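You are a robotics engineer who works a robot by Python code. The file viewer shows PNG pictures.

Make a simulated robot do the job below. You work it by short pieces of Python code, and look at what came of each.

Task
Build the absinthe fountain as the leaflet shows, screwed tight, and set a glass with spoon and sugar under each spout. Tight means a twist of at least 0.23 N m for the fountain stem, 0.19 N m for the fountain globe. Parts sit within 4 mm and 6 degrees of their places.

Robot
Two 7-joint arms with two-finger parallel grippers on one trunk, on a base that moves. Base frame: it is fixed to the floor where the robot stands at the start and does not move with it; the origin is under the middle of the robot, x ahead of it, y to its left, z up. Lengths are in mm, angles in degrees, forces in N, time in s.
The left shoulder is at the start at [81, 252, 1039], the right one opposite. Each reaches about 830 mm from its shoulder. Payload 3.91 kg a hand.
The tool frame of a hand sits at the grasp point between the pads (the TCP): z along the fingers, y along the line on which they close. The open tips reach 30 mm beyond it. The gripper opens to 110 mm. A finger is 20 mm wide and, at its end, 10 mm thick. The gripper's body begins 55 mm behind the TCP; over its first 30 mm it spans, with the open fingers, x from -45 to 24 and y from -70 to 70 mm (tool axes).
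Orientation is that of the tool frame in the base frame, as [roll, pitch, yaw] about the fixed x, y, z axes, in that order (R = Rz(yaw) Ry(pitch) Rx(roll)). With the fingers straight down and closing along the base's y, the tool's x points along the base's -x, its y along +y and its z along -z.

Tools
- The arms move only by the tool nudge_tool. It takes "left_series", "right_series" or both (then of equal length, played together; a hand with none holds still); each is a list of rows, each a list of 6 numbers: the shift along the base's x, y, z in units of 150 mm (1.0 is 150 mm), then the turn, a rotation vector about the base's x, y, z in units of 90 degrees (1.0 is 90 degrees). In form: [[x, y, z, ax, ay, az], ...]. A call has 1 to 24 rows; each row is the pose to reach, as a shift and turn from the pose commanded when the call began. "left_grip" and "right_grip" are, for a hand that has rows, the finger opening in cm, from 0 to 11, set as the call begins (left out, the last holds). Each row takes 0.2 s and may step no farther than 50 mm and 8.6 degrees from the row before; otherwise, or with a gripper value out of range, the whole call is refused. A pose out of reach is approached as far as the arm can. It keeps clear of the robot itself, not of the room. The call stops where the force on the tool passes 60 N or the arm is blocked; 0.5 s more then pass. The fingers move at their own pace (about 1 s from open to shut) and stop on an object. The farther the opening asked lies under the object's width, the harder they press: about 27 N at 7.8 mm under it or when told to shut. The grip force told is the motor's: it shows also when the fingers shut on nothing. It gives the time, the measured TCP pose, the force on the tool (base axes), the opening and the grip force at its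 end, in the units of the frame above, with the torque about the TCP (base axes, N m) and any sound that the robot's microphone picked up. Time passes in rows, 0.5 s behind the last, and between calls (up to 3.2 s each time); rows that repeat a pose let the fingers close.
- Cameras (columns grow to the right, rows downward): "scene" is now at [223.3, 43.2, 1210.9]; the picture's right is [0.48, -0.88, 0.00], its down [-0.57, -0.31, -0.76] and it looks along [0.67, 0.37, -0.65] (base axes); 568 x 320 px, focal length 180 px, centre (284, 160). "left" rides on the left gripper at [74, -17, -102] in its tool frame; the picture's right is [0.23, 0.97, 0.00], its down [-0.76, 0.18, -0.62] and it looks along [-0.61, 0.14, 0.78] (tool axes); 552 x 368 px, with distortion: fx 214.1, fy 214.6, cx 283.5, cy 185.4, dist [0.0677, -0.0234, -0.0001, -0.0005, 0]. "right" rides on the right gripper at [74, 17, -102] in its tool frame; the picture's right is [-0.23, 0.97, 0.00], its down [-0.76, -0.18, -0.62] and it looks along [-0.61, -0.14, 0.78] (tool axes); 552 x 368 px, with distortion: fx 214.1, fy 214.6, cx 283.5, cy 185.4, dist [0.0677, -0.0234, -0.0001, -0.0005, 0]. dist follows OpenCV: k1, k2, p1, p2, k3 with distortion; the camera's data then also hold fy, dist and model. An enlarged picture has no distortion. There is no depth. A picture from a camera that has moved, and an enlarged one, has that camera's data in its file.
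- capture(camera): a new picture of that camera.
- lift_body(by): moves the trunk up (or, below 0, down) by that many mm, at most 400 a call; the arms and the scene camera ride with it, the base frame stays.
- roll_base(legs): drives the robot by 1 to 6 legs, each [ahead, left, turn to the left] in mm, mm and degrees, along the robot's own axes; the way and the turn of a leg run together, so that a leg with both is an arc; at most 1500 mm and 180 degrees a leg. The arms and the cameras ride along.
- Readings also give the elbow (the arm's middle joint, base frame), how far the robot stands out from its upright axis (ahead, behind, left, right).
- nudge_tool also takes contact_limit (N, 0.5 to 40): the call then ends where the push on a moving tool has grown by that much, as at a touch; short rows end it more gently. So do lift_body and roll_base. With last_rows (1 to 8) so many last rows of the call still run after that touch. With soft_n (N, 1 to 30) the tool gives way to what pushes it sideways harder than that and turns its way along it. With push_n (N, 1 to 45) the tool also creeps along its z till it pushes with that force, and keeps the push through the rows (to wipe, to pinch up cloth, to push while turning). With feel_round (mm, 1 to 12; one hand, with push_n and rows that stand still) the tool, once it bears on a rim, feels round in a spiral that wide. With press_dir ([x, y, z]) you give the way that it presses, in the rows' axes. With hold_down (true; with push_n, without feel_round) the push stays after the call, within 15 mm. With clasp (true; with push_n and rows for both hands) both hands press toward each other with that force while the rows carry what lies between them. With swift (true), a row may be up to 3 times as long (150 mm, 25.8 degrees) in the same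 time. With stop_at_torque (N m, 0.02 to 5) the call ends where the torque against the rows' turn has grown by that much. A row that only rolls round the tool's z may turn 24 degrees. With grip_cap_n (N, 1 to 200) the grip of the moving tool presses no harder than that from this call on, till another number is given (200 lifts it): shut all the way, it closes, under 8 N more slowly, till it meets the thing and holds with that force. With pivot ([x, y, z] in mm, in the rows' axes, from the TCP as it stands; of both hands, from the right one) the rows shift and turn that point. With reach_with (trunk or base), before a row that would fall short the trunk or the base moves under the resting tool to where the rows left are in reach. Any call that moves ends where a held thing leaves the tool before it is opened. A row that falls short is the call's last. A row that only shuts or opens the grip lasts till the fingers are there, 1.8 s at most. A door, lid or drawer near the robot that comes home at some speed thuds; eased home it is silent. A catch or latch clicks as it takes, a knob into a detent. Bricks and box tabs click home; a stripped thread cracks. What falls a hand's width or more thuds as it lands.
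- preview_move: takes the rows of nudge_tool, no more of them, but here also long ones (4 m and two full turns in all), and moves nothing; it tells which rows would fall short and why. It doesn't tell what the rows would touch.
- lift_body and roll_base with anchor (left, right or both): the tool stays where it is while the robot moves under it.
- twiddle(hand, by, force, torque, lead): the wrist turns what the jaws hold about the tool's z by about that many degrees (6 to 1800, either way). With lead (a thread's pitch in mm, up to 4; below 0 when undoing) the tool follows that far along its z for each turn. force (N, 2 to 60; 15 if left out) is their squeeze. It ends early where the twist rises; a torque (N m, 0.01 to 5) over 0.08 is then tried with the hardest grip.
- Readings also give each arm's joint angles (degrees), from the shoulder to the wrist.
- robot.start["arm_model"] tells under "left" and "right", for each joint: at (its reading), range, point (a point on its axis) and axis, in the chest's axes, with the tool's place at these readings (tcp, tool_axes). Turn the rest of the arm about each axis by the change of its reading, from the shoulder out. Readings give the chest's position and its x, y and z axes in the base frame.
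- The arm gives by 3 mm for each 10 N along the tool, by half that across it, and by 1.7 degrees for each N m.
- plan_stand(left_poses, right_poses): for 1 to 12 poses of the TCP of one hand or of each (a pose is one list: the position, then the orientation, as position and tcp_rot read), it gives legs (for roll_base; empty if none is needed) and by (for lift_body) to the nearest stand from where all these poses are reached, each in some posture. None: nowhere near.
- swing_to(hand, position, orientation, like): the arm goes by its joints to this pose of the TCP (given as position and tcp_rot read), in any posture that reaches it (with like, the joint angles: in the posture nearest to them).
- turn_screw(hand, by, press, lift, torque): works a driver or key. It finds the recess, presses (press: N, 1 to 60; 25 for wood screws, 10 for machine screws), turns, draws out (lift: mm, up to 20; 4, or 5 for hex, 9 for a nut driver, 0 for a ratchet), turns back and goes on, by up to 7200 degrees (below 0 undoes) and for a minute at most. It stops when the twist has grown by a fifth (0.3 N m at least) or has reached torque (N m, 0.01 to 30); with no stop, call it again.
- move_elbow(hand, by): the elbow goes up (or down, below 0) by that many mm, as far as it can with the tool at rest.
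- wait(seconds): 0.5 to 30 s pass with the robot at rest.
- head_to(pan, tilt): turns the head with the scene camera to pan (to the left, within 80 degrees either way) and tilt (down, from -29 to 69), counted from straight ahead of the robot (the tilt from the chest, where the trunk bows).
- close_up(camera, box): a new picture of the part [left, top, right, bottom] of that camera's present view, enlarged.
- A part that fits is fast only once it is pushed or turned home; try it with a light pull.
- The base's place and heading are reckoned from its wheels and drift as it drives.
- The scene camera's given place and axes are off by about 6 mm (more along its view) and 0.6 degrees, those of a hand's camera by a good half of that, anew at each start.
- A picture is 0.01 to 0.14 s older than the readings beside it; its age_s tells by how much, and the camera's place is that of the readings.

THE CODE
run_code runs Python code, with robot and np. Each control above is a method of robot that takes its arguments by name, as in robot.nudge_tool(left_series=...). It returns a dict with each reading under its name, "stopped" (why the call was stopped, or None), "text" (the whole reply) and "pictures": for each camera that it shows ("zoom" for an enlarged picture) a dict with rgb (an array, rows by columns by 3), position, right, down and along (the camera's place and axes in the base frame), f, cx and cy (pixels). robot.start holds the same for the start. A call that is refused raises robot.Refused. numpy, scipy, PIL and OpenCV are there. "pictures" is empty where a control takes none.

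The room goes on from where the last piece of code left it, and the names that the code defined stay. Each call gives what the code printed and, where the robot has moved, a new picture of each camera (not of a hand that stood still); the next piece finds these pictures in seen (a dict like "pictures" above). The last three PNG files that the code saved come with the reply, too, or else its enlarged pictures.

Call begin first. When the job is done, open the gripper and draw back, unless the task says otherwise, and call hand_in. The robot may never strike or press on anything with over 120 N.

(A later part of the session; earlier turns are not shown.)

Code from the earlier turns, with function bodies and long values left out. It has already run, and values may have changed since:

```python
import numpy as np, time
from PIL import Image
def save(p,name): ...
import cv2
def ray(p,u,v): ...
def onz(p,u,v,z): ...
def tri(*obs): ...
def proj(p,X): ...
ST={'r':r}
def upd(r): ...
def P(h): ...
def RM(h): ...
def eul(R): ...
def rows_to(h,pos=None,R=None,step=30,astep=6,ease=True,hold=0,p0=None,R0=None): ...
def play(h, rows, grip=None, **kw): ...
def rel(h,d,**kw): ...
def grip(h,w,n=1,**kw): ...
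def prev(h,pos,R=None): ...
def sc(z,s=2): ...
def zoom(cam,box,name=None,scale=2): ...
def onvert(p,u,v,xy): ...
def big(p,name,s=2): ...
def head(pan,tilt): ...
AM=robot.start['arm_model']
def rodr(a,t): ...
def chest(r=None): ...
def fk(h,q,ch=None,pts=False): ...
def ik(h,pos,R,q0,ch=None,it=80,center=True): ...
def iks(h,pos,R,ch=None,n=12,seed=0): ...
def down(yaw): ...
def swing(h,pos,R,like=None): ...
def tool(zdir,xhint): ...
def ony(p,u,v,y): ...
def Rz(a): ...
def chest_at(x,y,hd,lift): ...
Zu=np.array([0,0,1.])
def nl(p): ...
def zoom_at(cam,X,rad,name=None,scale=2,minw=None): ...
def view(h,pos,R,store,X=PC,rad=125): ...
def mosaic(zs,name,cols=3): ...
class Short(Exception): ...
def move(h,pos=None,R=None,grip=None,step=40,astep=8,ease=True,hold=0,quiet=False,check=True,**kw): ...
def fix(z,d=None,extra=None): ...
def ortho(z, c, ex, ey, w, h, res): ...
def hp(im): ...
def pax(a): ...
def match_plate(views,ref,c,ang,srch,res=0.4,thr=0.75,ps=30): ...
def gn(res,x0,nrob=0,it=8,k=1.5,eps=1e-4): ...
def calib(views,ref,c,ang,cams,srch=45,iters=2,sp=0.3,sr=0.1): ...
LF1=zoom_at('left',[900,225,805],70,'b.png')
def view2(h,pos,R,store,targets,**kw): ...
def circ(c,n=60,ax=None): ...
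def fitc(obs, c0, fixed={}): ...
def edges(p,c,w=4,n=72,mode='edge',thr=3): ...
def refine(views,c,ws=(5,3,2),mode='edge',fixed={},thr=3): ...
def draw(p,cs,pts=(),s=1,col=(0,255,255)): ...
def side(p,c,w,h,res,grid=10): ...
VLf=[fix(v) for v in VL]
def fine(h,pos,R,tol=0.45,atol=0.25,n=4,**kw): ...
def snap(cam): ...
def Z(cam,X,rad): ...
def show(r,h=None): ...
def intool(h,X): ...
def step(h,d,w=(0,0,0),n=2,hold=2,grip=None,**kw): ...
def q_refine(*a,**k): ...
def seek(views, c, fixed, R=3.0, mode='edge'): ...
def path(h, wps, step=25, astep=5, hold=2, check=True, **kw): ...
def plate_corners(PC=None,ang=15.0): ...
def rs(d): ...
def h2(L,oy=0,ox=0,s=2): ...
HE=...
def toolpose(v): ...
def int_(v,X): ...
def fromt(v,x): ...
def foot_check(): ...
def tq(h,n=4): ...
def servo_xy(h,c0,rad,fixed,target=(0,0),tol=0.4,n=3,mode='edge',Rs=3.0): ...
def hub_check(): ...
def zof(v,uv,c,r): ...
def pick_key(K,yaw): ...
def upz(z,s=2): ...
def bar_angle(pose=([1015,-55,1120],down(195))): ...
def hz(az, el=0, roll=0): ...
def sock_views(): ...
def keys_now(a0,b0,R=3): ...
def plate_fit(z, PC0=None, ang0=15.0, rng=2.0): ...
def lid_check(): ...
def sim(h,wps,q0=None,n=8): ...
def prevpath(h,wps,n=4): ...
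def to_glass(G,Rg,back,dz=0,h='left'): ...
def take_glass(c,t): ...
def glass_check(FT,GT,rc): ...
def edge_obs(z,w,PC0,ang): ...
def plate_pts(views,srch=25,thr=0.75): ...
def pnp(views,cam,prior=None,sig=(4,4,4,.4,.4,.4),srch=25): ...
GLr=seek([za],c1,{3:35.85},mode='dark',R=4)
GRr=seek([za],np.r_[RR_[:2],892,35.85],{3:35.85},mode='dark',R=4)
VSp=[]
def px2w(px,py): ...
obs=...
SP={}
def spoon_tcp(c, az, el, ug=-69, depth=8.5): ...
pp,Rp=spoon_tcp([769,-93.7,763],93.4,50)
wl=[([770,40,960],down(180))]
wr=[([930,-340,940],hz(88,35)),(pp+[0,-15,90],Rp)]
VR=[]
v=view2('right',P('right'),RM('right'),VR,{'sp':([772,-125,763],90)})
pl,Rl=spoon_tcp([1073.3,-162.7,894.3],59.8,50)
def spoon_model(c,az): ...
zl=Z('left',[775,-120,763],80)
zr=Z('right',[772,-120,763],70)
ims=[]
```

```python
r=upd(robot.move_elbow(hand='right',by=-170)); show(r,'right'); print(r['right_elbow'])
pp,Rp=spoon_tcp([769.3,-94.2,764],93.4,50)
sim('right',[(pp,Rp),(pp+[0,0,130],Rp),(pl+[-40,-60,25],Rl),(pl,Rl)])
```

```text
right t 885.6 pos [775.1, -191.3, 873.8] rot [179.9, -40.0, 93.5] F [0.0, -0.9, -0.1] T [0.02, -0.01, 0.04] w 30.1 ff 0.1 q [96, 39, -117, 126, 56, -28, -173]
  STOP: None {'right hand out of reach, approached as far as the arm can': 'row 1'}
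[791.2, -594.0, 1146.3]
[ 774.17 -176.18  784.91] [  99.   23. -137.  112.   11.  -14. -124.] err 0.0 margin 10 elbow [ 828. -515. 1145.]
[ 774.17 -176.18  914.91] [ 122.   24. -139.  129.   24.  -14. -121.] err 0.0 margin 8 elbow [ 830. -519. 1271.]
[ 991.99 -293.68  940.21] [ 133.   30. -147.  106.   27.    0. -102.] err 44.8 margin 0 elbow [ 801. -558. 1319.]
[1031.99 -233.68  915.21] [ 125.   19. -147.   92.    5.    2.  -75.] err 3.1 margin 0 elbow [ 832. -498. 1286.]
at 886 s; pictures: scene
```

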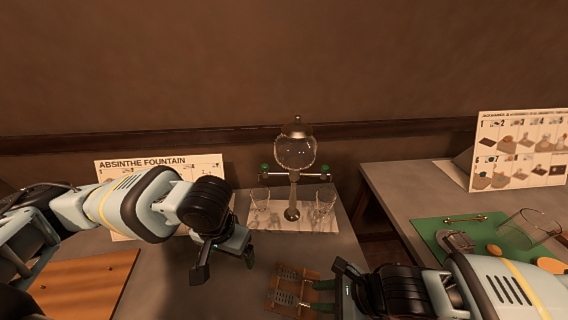

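```python
q0=np.array(ST['r']['right_joint angles'],float)
pt=np.array([790,-260,950.]); Rt=hz(85,40)
sim('right',[(pt,Rt)],n=8)
for like in ([67,43,-84,126,-119,49,-12],):
    q1,e,m=ik('right',P('right'),RM('right'),np.array(like,float)); print(q1.round(),e,m)
    for s in np.linspace(0,1,9):
        o=fk('right',q0+s*(q1-q0)); print(np.round(o[0]), np.round(o[1].apply([0,0,1]) if hasattr(o[1],'apply') else o[1][:,2],2))
```

```text
[ 790. -260.  950.] [ 126.   49. -145.  136.   13.   -6. -121.] err 0.0 margin 2 elbow [ 757. -646. 1264.]
[  58.   42.  -74.  125. -120.   55.  -16.] 2.5814562508417685e-13 18.500075777420108
[ 774. -192.  874.] [-0.04  0.64 -0.77]
[ 787. -149.  915.] [ 0.04  0.83 -0.55]
[ 780. -122.  959.] [ 0.01  0.95 -0.32]
[ 757. -112.  992.] [-0.11  0.98 -0.15]
[ 728. -115. 1002.] [-0.25  0.96 -0.1 ]
[ 708. -126.  987.] [-0.37  0.91 -0.18]
[ 706. -140.  953.] [-0.39  0.85 -0.36]
[ 729. -161.  910.] [-0.27  0.77 -0.58]
[ 775. -191.  874.] [-0.04  0.64 -0.77]
at 886 s; pictures: none, as the robot has not moved
```

```python
move('left',[790,75,950],down(180))
swing('right',pp+[0,-10,85],Rp,like=[58,42,-74,125,-120,55,-16])
sim('right',[(pp,Rp),(pp+[0,0,130],Rp),(pl+[-40,-60,25],Rl),(pl,Rl)])
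```

```text
left t 886.3 pos [789.7, 74.6, 950.8] rot [180.0, 0.4, -180.0] F [-0.1, 0.3, 0.0] T [0.07, 0.02, 0.0] w 96.4 ff 0.1 q [78, 56, -72, 133, 73, -95, 70]
right t 891.4 pos [774.6, -186.7, 871.7] rot [179.7, -40.1, 93.5] F [-0.4, -1.1, 0.0] T [0.03, 0.03, -0.01] w 30.1 ff 0.0 q [56, 41, -73, 125, -121, 56, -17]
[56.1, 40.9, -73.0, 124.8, -120.7, 56.1, -16.9] [702.1, -606.1, 1009.7]
[ 774.17 -176.18  784.91] [  49.   36.  -76.  112. -124.   49.  -25.] err 0.0 margin 20 elbow [ 682. -587.  976.]
[ 774.17 -176.18  914.91] [  61.   39.  -72.  129. -118.   61.  -11.] err 0.0 margin 15 elbow [ 723. -599. 1022.]
[ 991.99 -293.68  940.21] [  73.   48.  -67.  106. -109.   52.   -5.] err 0.0 margin 17 elbow [ 735. -638. 1086.]
[1031.99 -233.68  915.21] [  80.   36.  -76.   92. -110.   47.   -4.] err 0.0 margin 40 elbow [ 780. -581. 1087.]
at 891 s; pictures: scene, right, left
```

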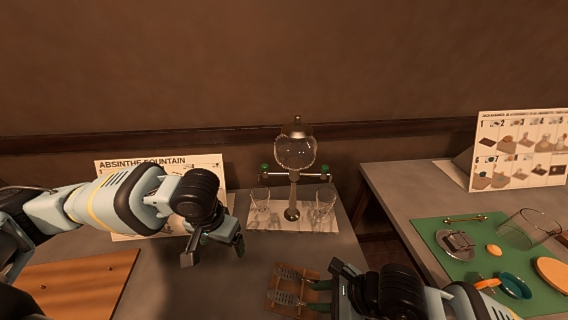

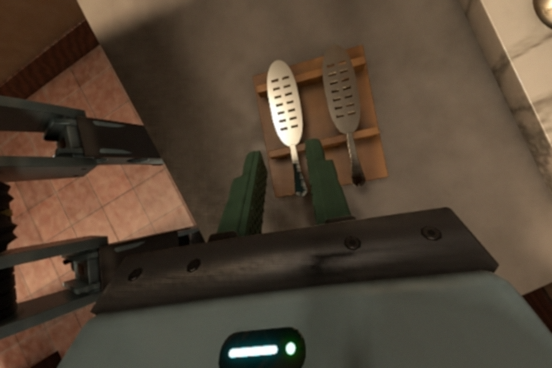

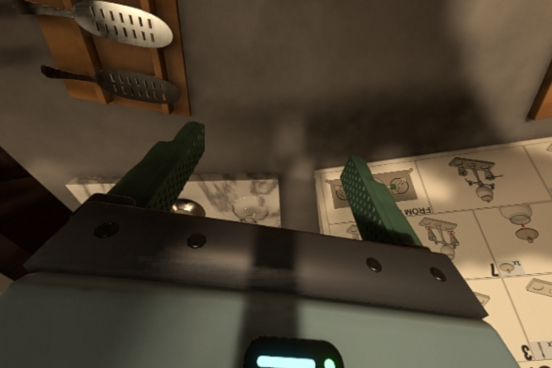

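```python
move('right',pp+[0,0,25],Rp,step=20,hold=2); print(ST['r']['right_elbow'])
upd(robot.wait(seconds=0.5))
z=Z('right',[773,-140,765],60); z2=Z('right',[770,-115,765],80)
s,o=spoon_model([769.3,-94.2,765.5],93.4)
def fing(v,w):
    out=[]
    for sg in(-1,1):
        for a,b in [((-10,sg*w/2,30),(10,sg*w/2,30)),((10,sg*w/2,30),(10,sg*w/2,-10))]:
            out.append(np.array([fromt(v,np.array(a)+(np.array(b)-np.array(a))*t) for t in np.linspace(0,1,8)]))
    return out
zs=Z('scene',[773,-150,770],90)
mosaic([draw(z,fing(z,30.1),np.r_[s,o],s=1.7),draw(zs,[],np.r_[s,o],s=1.7)],'a.png',2)
print(HE)
```

```text
right t 892.8 pos [773.7, -174.3, 808.7] rot [-179.6, -40.0, 92.9] F [-0.33, -0.03, 0.08] T [0.0, 0.0, -0.02] w 30.1 ff 0.1 q [52, 37, -76, 115, -123, 50, -22]
[688.8, -589.7, 985.3]
{'left': (array([  73.9 ,  -17.85, -101.6 ]), Rotation.from_matrix(array([[ 0.23, -0.76, -0.61],
                            [ 0.97,  0.18,  0.14],
                            [ 0.  , -0.62,  0.78]]))), 'right': (array([  73.9,   17. , -101.6]), Rotation.from_matrix(array([[-0.23, -0.76, -0.61],
                            [ 0.97, -0.18, -0.14],
                            [-0.  , -0.62,  0.78]])))}
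at 893 s; pictures: scene, right, a.png
```

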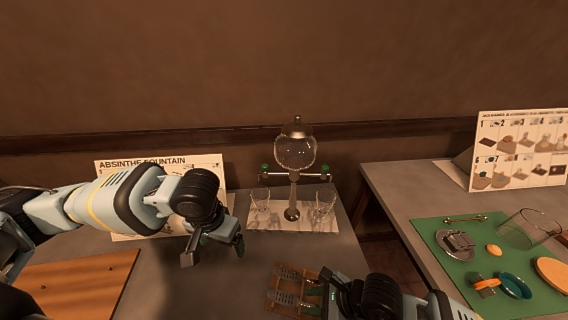

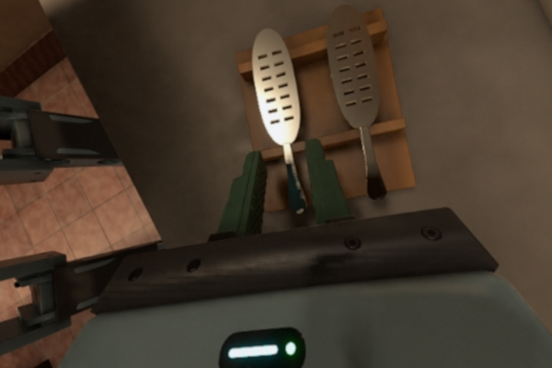

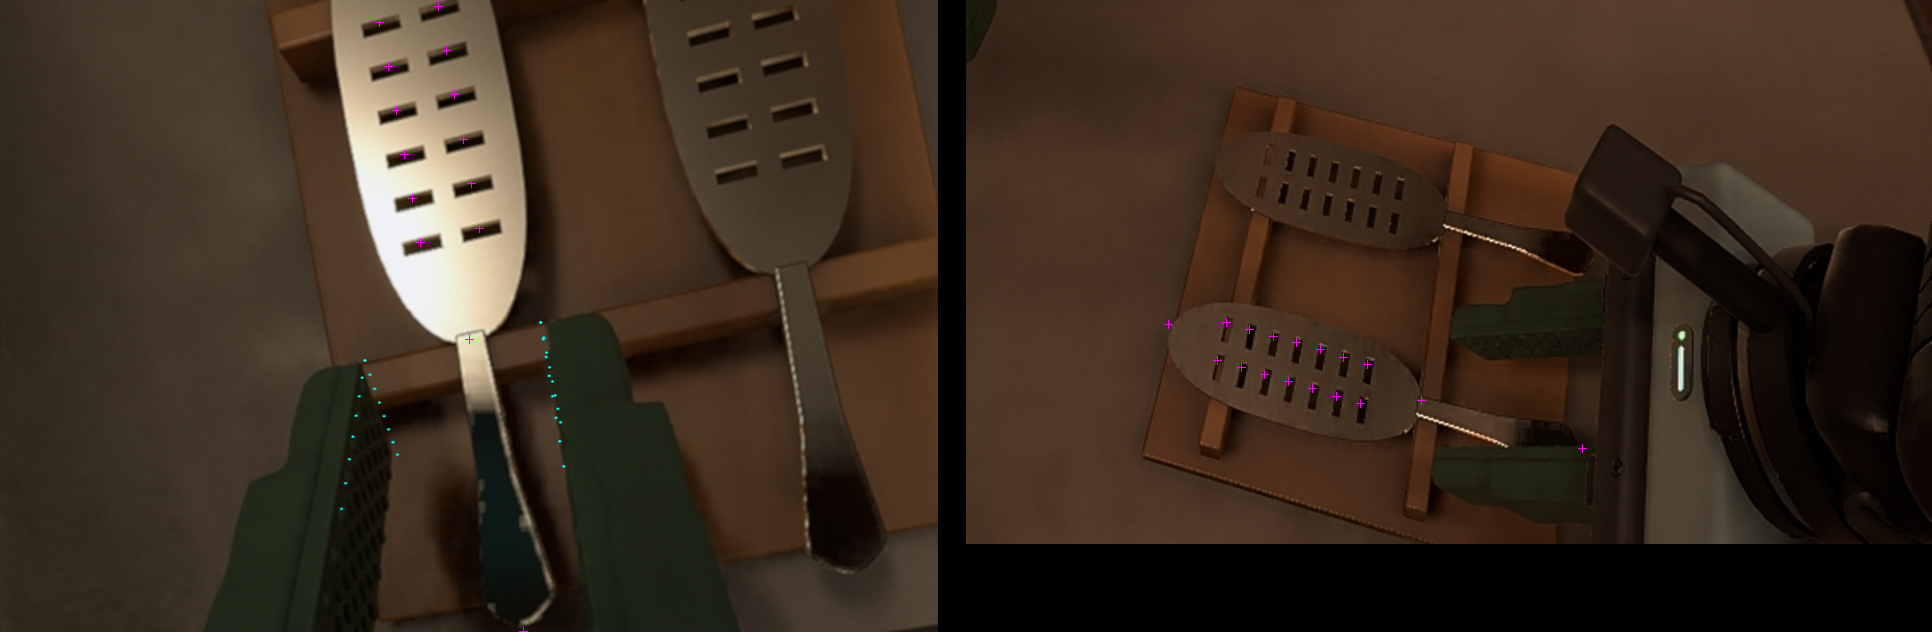

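```python
u=Rz(93.4).apply([1,0,0])
pp2=pp-3*u
move('right',pp2+[0,0,8],Rp,step=8,hold=3)
print(P('right'))
r=step('right',[0,0,-20],n=20,hold=0,contact_limit=2); show(r,'right')
```

```text
right t 894.8 pos [773.9, -180.3, 792.8] rot [179.7, -40.1, 93.4] F [0.02, 0.29, 0.06] T [0.01, -0.02, 0.01] w 30.1 ff 0.1 q [50, 38, -76, 114, -124, 48, -25]
[ 773.9 -180.3  792.8]
right t 899.3 pos [773.7, -180.4, 775.5] rot [179.8, -40.1, 93.4] F [0.1, 0.2, -0.2] T [0.0, 0.02, 0.0] w 30.1 ff 0.1 q [50, 37, -77, 111, -124, 46, -27]
  STOP: stopped in row 20 (right hand): the force on the tool changed by as much as was asked; the commanded pose now lies on the row's line, as far along as the tool got {'stopped in row 20 (right hand)': "the force on the tool changed by as much as was asked; the commanded pose now lies on the row's line, as far along as the tool got"}
at 899 s; pictures: scene, right
```

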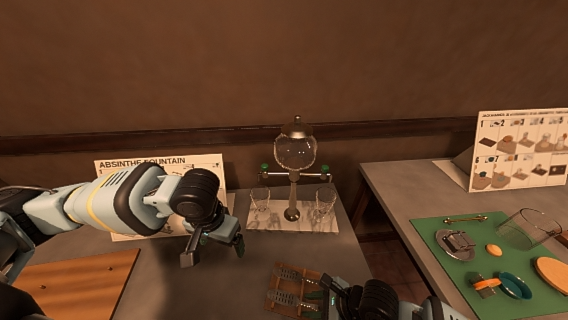

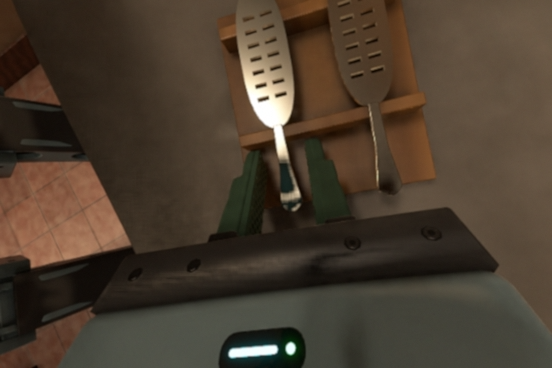

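```python
move('right',pp-1.5*u+[0,0,-1],Rp,step=5,hold=3)
upd(robot.wait(seconds=0.5))
z=Z('right',[773,-145,765],60)
mosaic([draw(z,fing(z,30.1),np.r_[s,o],s=2)],'a.png',1)
# ortho in the tool's own frame
def spoon_inhand(z,el,hgt,w=190,res=0.2):
    p,R=toolpose(z); e=np.radians(el)
    f=R.apply([np.sin(e),0,np.cos(e)]); up=R.apply([np.cos(e),0,-np.sin(e)]); yy=R.apply([0,1,0])
    c=p-up*hgt+f*60
    im,G=ortho(z,c,f,yy,w,60,res); im=im.copy()
    H,W=im.shape[:2]
    for a in range(-30,151,10):
        x=int(round((a-60)/res+W/2)); cv2.line(im,(x,0),(x,10),(0,255,255),1); cv2.putText(im,str(a),(x-8,22),cv2.FONT_HERSHEY_SIMPLEX,0.35,(0,255,255),1)
    for x in range(0,W,8): cv2.line(im,(x,H//2),(x+2,H//2),(255,0,255),1)
    return im
z2=Z('right',[771,-125,765],85)
mosaic([spoon_inhand(z2,50,P('right')[2]-765.5)],'b.png',1)
```

```text
right t 900.5 pos [775.3, -178.0, 783.6] rot [179.9, -40.1, 93.9] F [0.28, -0.17, 0.26] T [0.0, -0.04, -0.03] w 30.1 ff 0.1 q [50, 37, -76, 112, -123, 48, -26]
at 901 s; pictures: scene, right, a.png, b.png
```

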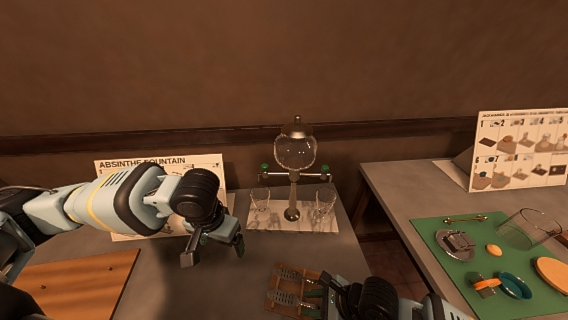

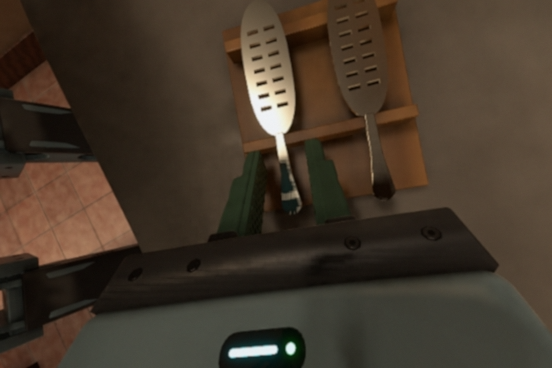

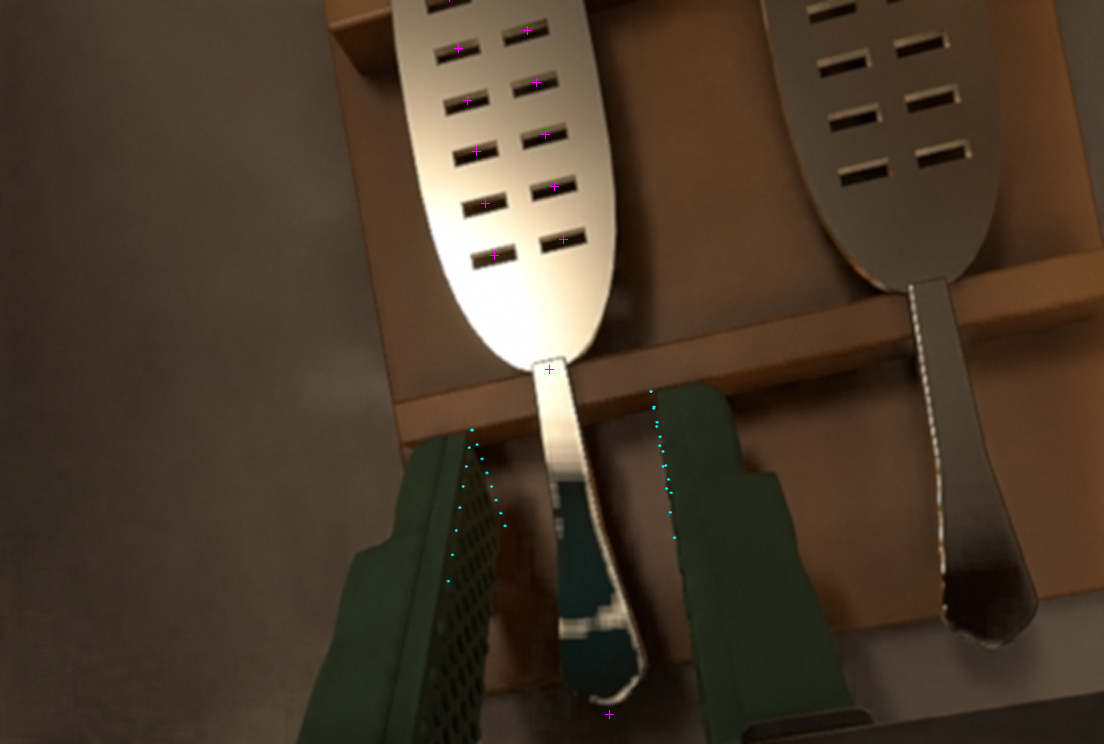

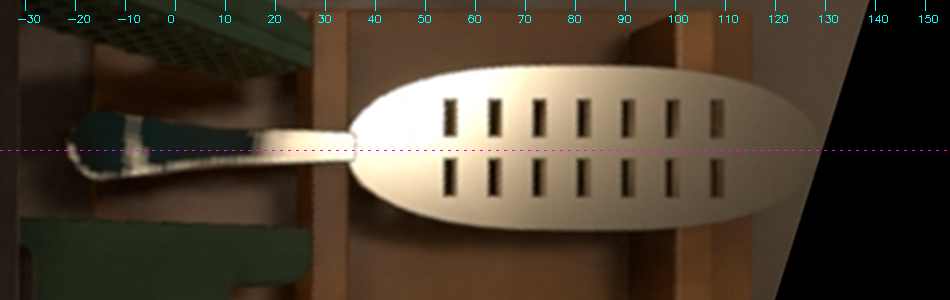

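```python
step('right',RM('right').apply([0,-0.7,0]),n=1,hold=2)
grip('right',0,n=1,grip_cap_n=26)
r=upd(robot.wait(seconds=0.5)); show(r,'right')
za=Z('right',[771,-125,765],85); ia=spoon_inhand(za,50,18.8)
r=step('right',[0,0,20],n=5,hold=2); show(r,'right')
r=upd(robot.wait(seconds=0.7)); show(r,'right')
zb=Z('right',[771,-125,785],85); ib=spoon_inhand(zb,50,18.8)
mosaic([ia,ib],'b.png',1)
```

```text
right t 902.9 pos [774.3, -177.0, 784.3] rot [-179.6, -40.0, 93.6] F [0.05, -0.07, 0.01] T [0.01, -0.04, -0.02] w 9.8 ff 26.9 q [50, 37, -77, 112, -123, 48, -26]
right t 903.4 pos [774.2, -176.9, 784.3] rot [-179.6, -40.0, 93.5] F [-0.36, -0.34, 0.1] T [-0.01, -0.01, 0.0] w 9.8 ff 27.4 q [50, 37, -77, 112, -123, 48, -26]
right t 904.9 pos [774.2, -177.5, 803.3] rot [-179.4, -39.9, 93.6] F [0.02, 0.37, -0.39] T [0.0, 0.0, 0.01] w 9.8 ff 27.4 q [51, 38, -76, 115, -123, 50, -24]
right t 905.6 pos [774.3, -177.3, 803.4] rot [-179.4, -39.9, 93.6] F [0.23, 0.25, -0.35] T [-0.01, -0.01, 0.0] w 9.8 ff 27.5 q [51, 38, -76, 115, -123, 50, -24]
at 906 s; pictures: scene, right, b.png
```

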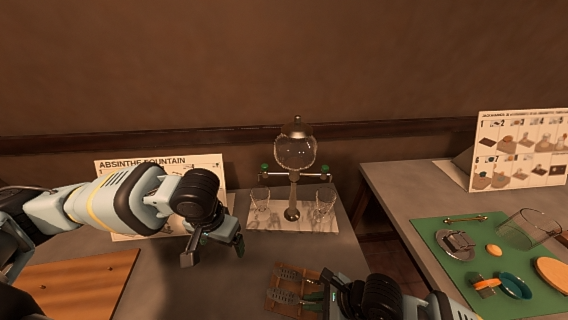

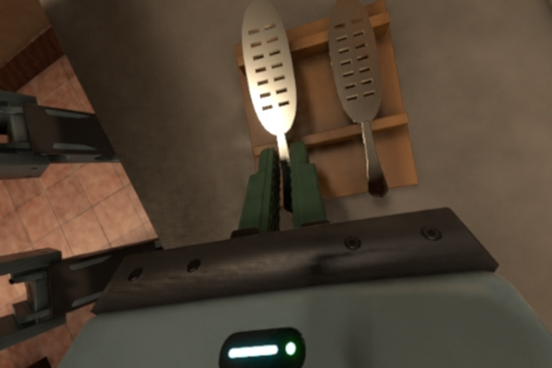

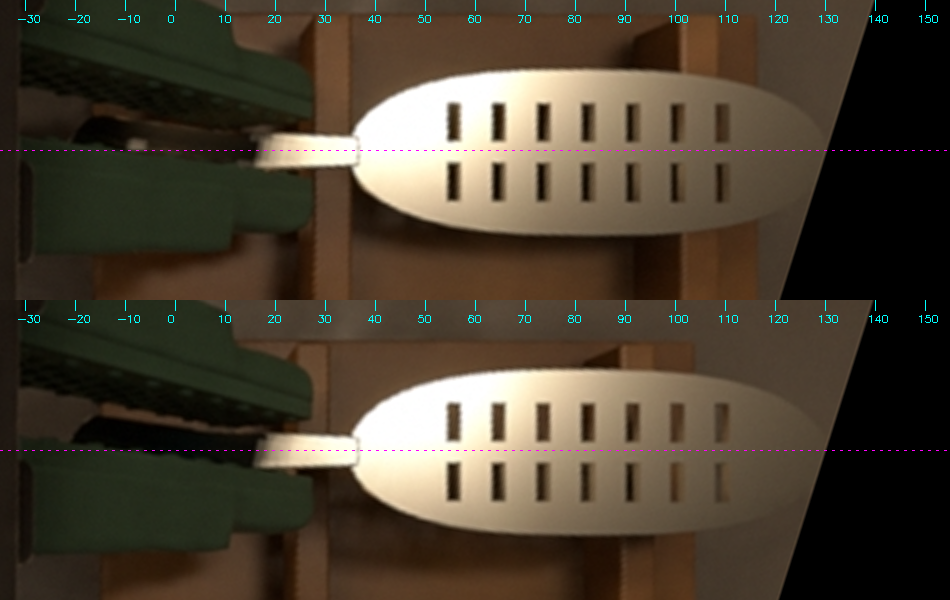

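```python
move('right',[790,-215,935],hz(88,50),step=20,hold=2)
grip('left',20,n=5)
p=snap('left')
z=robot.close_up(camera='left',box=[305,140,445,234])['pictures']['zoom']
z2=robot.close_up(camera='left',box=[300,120,552,288])['pictures']['zoom']
mosaic([cv2.resize(z['rgb'][::-1,::-1].copy(),None,fx=1.7,fy=1.7,interpolation=cv2.INTER_CUBIC),cv2.resize(z2['rgb'][::-1,::-1].copy(),None,fx=1.7,fy=1.7,interpolation=cv2.INTER_CUBIC)],'a.png',2)
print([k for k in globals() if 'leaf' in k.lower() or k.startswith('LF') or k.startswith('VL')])
```

```text
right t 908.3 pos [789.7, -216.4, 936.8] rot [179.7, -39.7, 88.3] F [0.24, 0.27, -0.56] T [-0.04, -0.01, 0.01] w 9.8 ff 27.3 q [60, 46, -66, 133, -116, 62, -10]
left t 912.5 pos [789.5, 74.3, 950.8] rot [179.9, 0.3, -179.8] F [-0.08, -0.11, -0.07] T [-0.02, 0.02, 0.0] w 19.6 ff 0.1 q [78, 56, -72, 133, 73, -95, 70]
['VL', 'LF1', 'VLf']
at 913 s; pictures: scene, right, left, a.png
```

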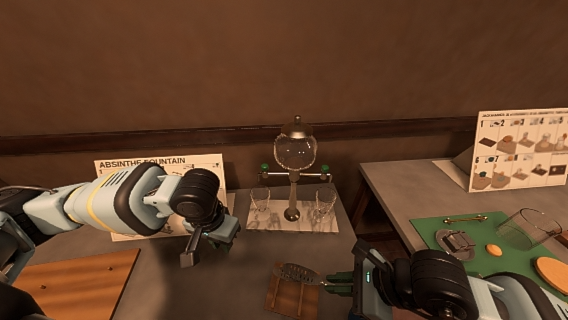

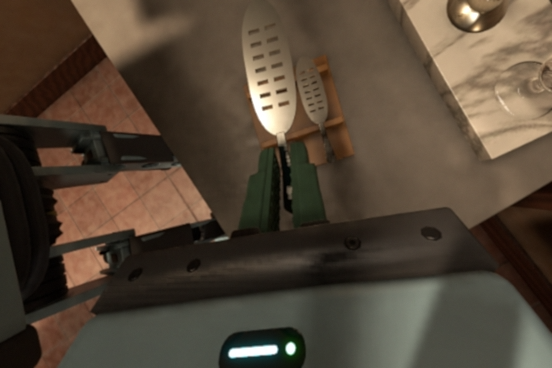

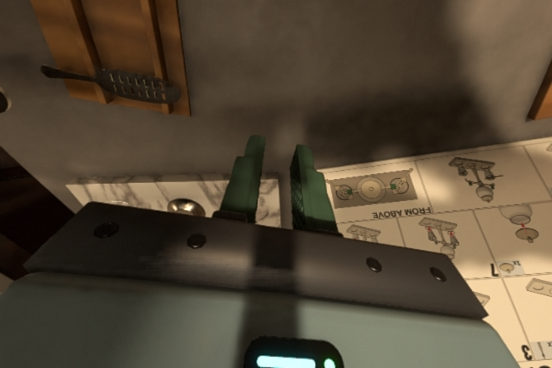

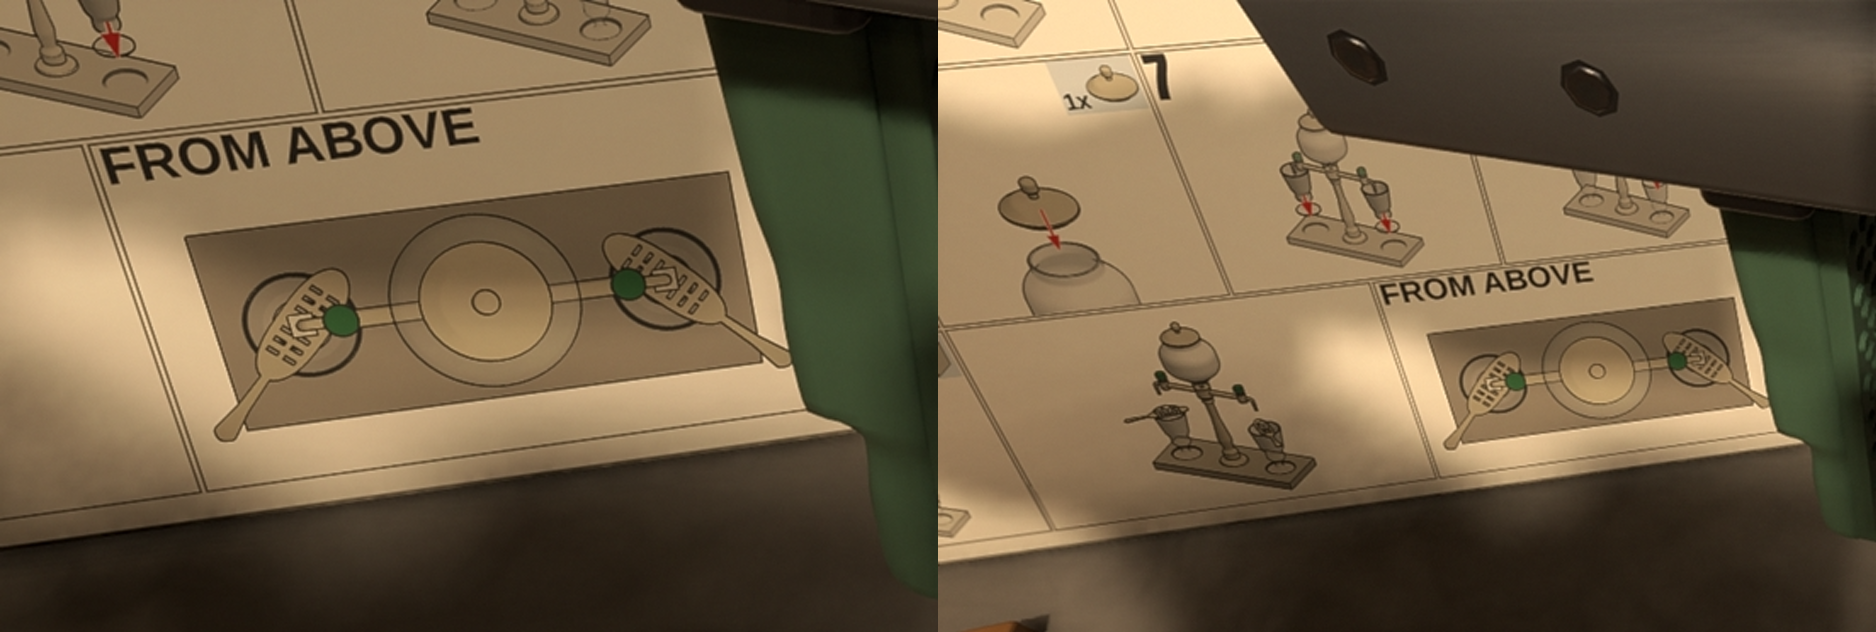

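```python
grip('left',0,n=3)
z=robot.close_up(camera='left',box=[318,150,426,222])['pictures']['zoom']
im=z['rgb'][::-1,::-1].copy()
Image.fromarray(cv2.resize(im,None,fx=3,fy=3,interpolation=cv2.INTER_CUBIC)).save('a.png'); ZL=z; imL=im
print(type(LF1), type(VLf))
try: print(LF1.keys())
except Exception as e: print(np.shape(LF1))
```

```text
left t 913.9 pos [789.5, 74.3, 950.8] rot [179.9, 0.3, -179.8] F [0.07, -0.01, 0.14] T [0.02, 0.02, 0.02] w 0.1 ff 20.9 q [78, 56, -72, 133, 73, -95, 70]
<class 'dict'> <class 'list'>
dict_keys(['position', 'right', 'down', 'along', 'f', 'cx', 'cy', 'age_s', 'rgb', 'cam', 'tcp', 'R', 'raw'])
at 914 s; pictures: scene, left, a.png
```

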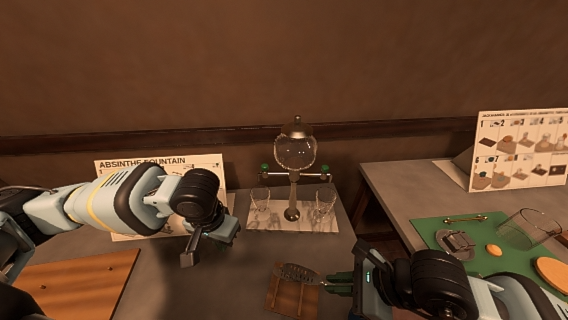

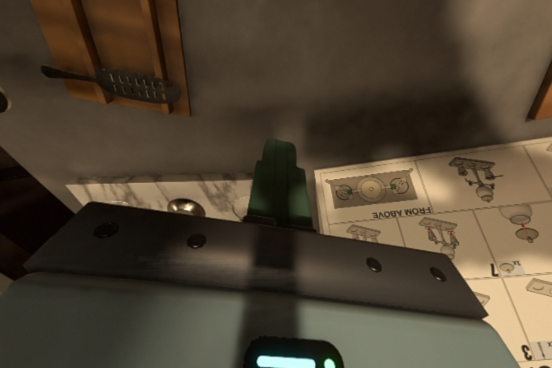

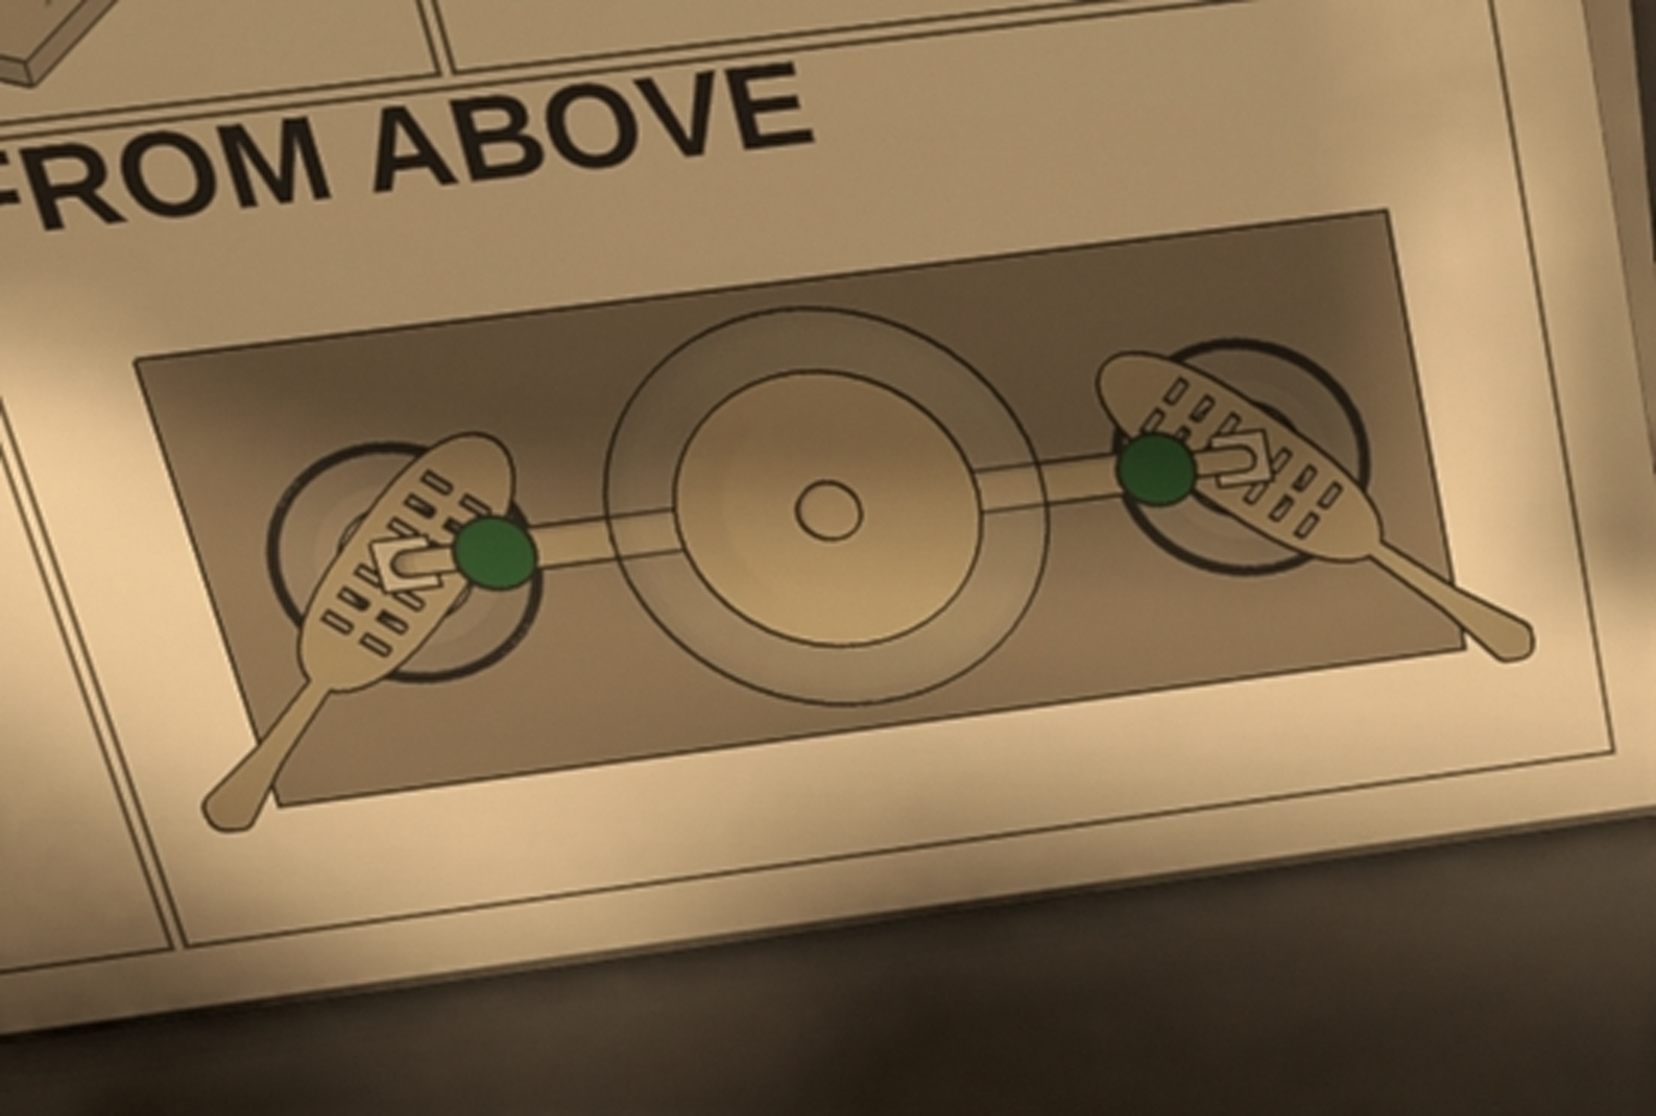

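```python
src=np.float32([[135,360],[1387,210],[1466,649],[279,806]]); src=(src+0.5)/3-0.5
k=4.5
dst=np.float32([[-175,-70],[175,-70],[175,70],[-175,70]])*k+[210*k,90*k]
Hh=cv2.getPerspectiveTransform(src,dst.astype(np.float32))
w=cv2.warpPerspective(imL,Hh,(int(420*k),int(190*k)),flags=cv2.INTER_CUBIC)
w=np.clip(w*1.3,0,255).astype(np.uint8)
for sg in(-1,1):
    c=np.array([210+120*sg,90])
    for a in (-27,0,27,48,-48,-106):
        for b in ((-6,6) if abs(a)<30 else (0,)):
            X=c+a*np.array([-sg,-1])/2**.5+b*np.array([1,-sg])/2**.5
            cv2.drawMarker(w,tuple(int(round(x*k)) for x in X),(255,0,255),cv2.MARKER_CROSS,9,1)
    for dx in(-8,8):
        for dy in(-8,8): cv2.drawMarker(w,(int((c[0]+dx)*k),int((c[1]+dy)*k)),(0,255,255),cv2.MARKER_CROSS,7,1)
Image.fromarray(w).save('a.png')
```

```text
at 914 s; pictures: a.png
```

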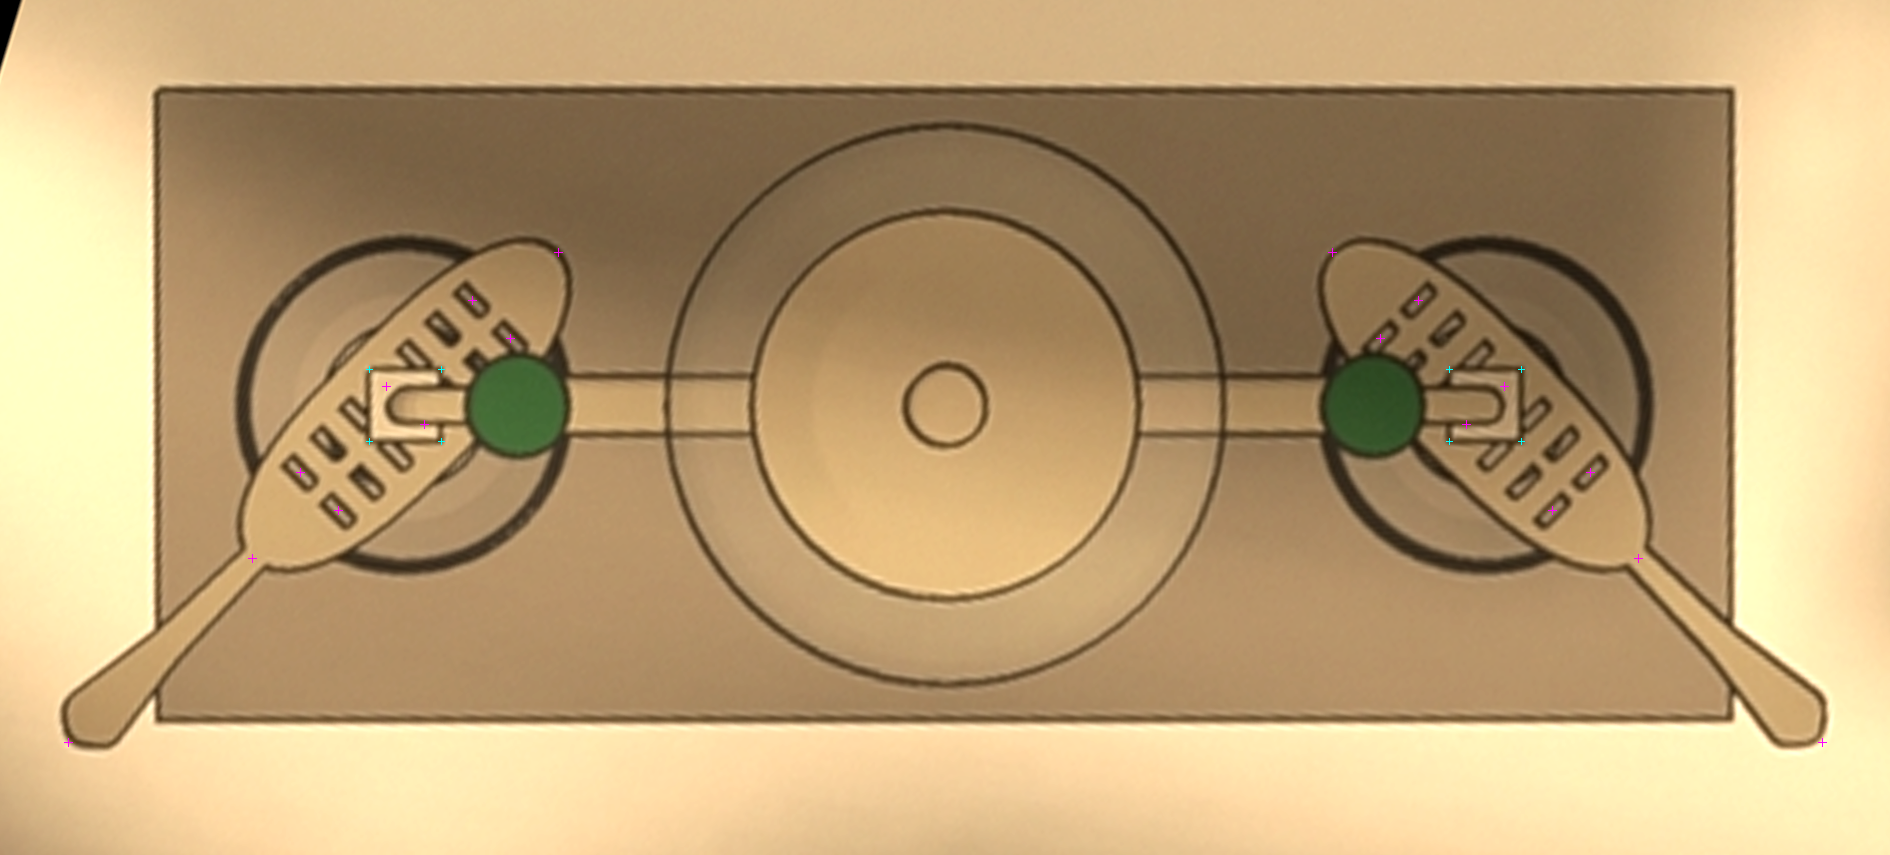

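```python
uR=Rz(59.8).apply([1,0,0]); Rl=hz(59.8,50)
GRc=np.array([1073.3,-162.7,893.3])
pl=GRc-82.4*uR-0.5*Rl.apply([0,1,0])+Zu*(2.5+18.8); print(pl)
wr=[(pl-70*uR+[0,0,25],Rl)]
sim('right',wr+[(pl+[0,0,15],Rl)])
path('right',wr,step=22)
move('right',pl+[0,0,15],Rl,step=15,hold=3)
upd(robot.wait(seconds=0.5))
z=Z('right',GRc-15*uR,75); zs=Z('scene',GRc,90)
mosaic([draw(z,[np.r_[GRc,35.85]],s=1.7),draw(zs,[np.r_[GRc,35.85]],s=1.7)],'a.png',2)
mosaic([spoon_inhand(Z('right',GRc-30*uR+[0,0,15],85),50,18.8)],'b.png',1)
```

```text
[1031.42 -233.66  914.6 ]
[ 996.21 -294.16  939.6 ] [  73.   47.  -66.  105. -109.   53.   -6.] err 0.0 margin 14 elbow [ 736. -636. 1084.]
[1031.42 -233.66  929.6 ] [  81.   37.  -76.   94. -109.   49.   -3.] err 0.0 margin 41 elbow [ 782. -583. 1093.]
right t 917.3 pos [997.1, -293.0, 937.2] rot [179.9, -40.3, 59.8] F [0.32, -0.46, -0.61] T [0.02, 0.03, 0.01] w 9.8 ff 27.2 q [66, 45, -58, 104, -112, 57, -8]
right t 919.4 pos [1030.4, -234.2, 930.7] rot [179.9, -40.3, 59.8] F [0.09, -0.14, -0.34] T [-0.01, -0.01, -0.01] w 9.8 ff 26.8 q [70, 34, -60, 94, -115, 58, -8]
at 920 s; pictures: scene, right, a.png, b.png
```

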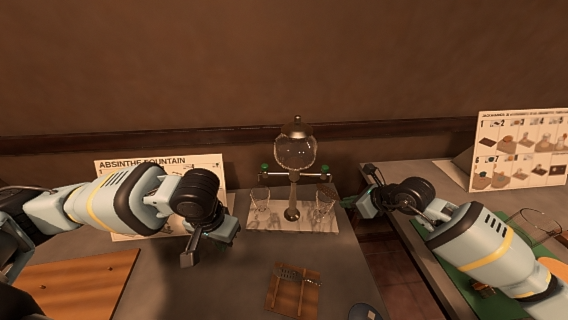

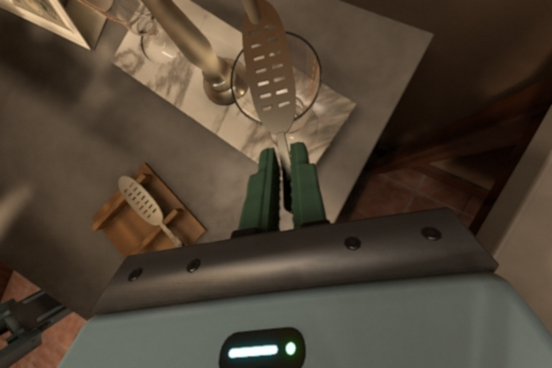

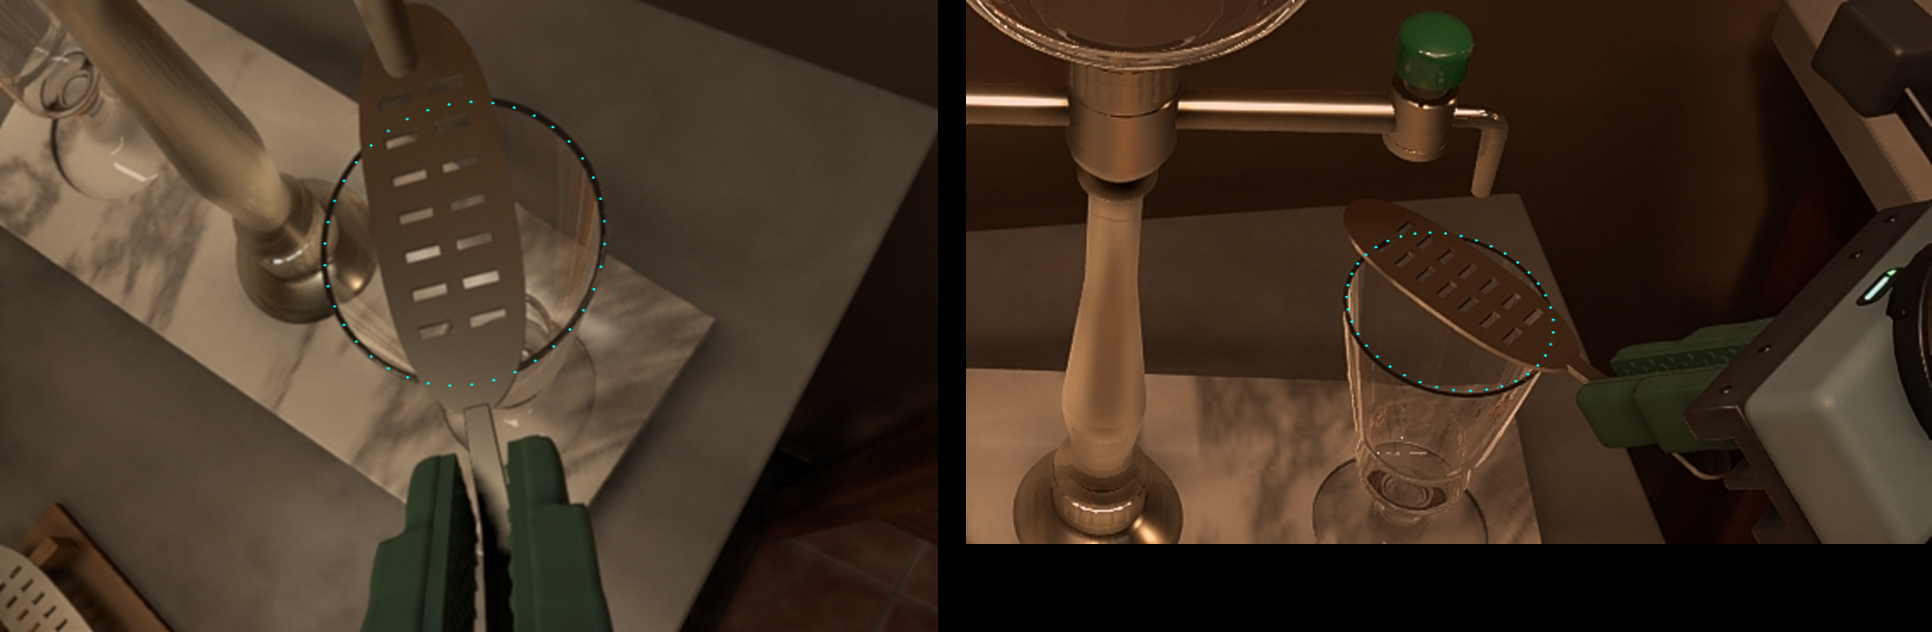

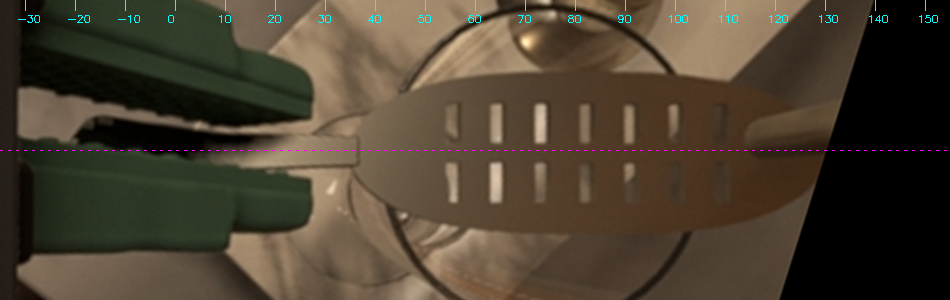

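```python
move('right',pl+[0,0,4],Rl,step=5,hold=3)
upd(robot.wait(seconds=0.5))
def rimview(z,c,az,zsp,w=150,h=100,res=0.16):
    # upper: rim plane; lower: spoon-top plane; both with the target outline
    u=Rz(az).apply([1,0,0]); v=Rz(az).apply([0,-1,0]); out=[]
    for zz,kind in ((c[2],0),(zsp,1)):
        cc=np.r_[c[:2],zz]; im,G=ortho(z,cc-10*u,u,v,w,h,res); im=np.clip(im*1.25,0,255).astype(np.uint8); H,W=im.shape[:2]
        f=lambda a,b:(int(round((a+10)/res+W/2)),int(round(b/res+H/2)))
        if kind==0:
            for t in np.radians(np.arange(0,360,10)): cv2.circle(im,f(35.85*np.cos(t),35.85*np.sin(t)),1,(0,255,255),-1)
        else:
            for a in range(-27,28,9):
                for b in(-6,6): cv2.drawMarker(im,f(a,b),(255,0,255),cv2.MARKER_CROSS,9,1)
            for a in(48,-48,-70,-84): cv2.drawMarker(im,f(a,0),(255,0,255),cv2.MARKER_CROSS,9,1)
        out.append(im)
    return out
z=Z('right',GRc-15*uR,75); zs=Z('scene',GRc,80)
zsp=P('right')[2]-18.8
mosaic(rimview(z,GRc,59.8,zsp)+rimview(zs,GRc,59.8,zsp),'a.png',2); print(zsp)
```

```text
right t 921.4 pos [1033.1, -233.0, 918.7] rot [180.0, -39.6, 59.8] F [-0.05, -0.15, -0.15] T [-0.06, 0.02, -0.01] w 9.8 ff 27.6 q [69, 33, -61, 92, -116, 57, -8]
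899.9000000000001
at 922 s; pictures: scene, right, a.png
```

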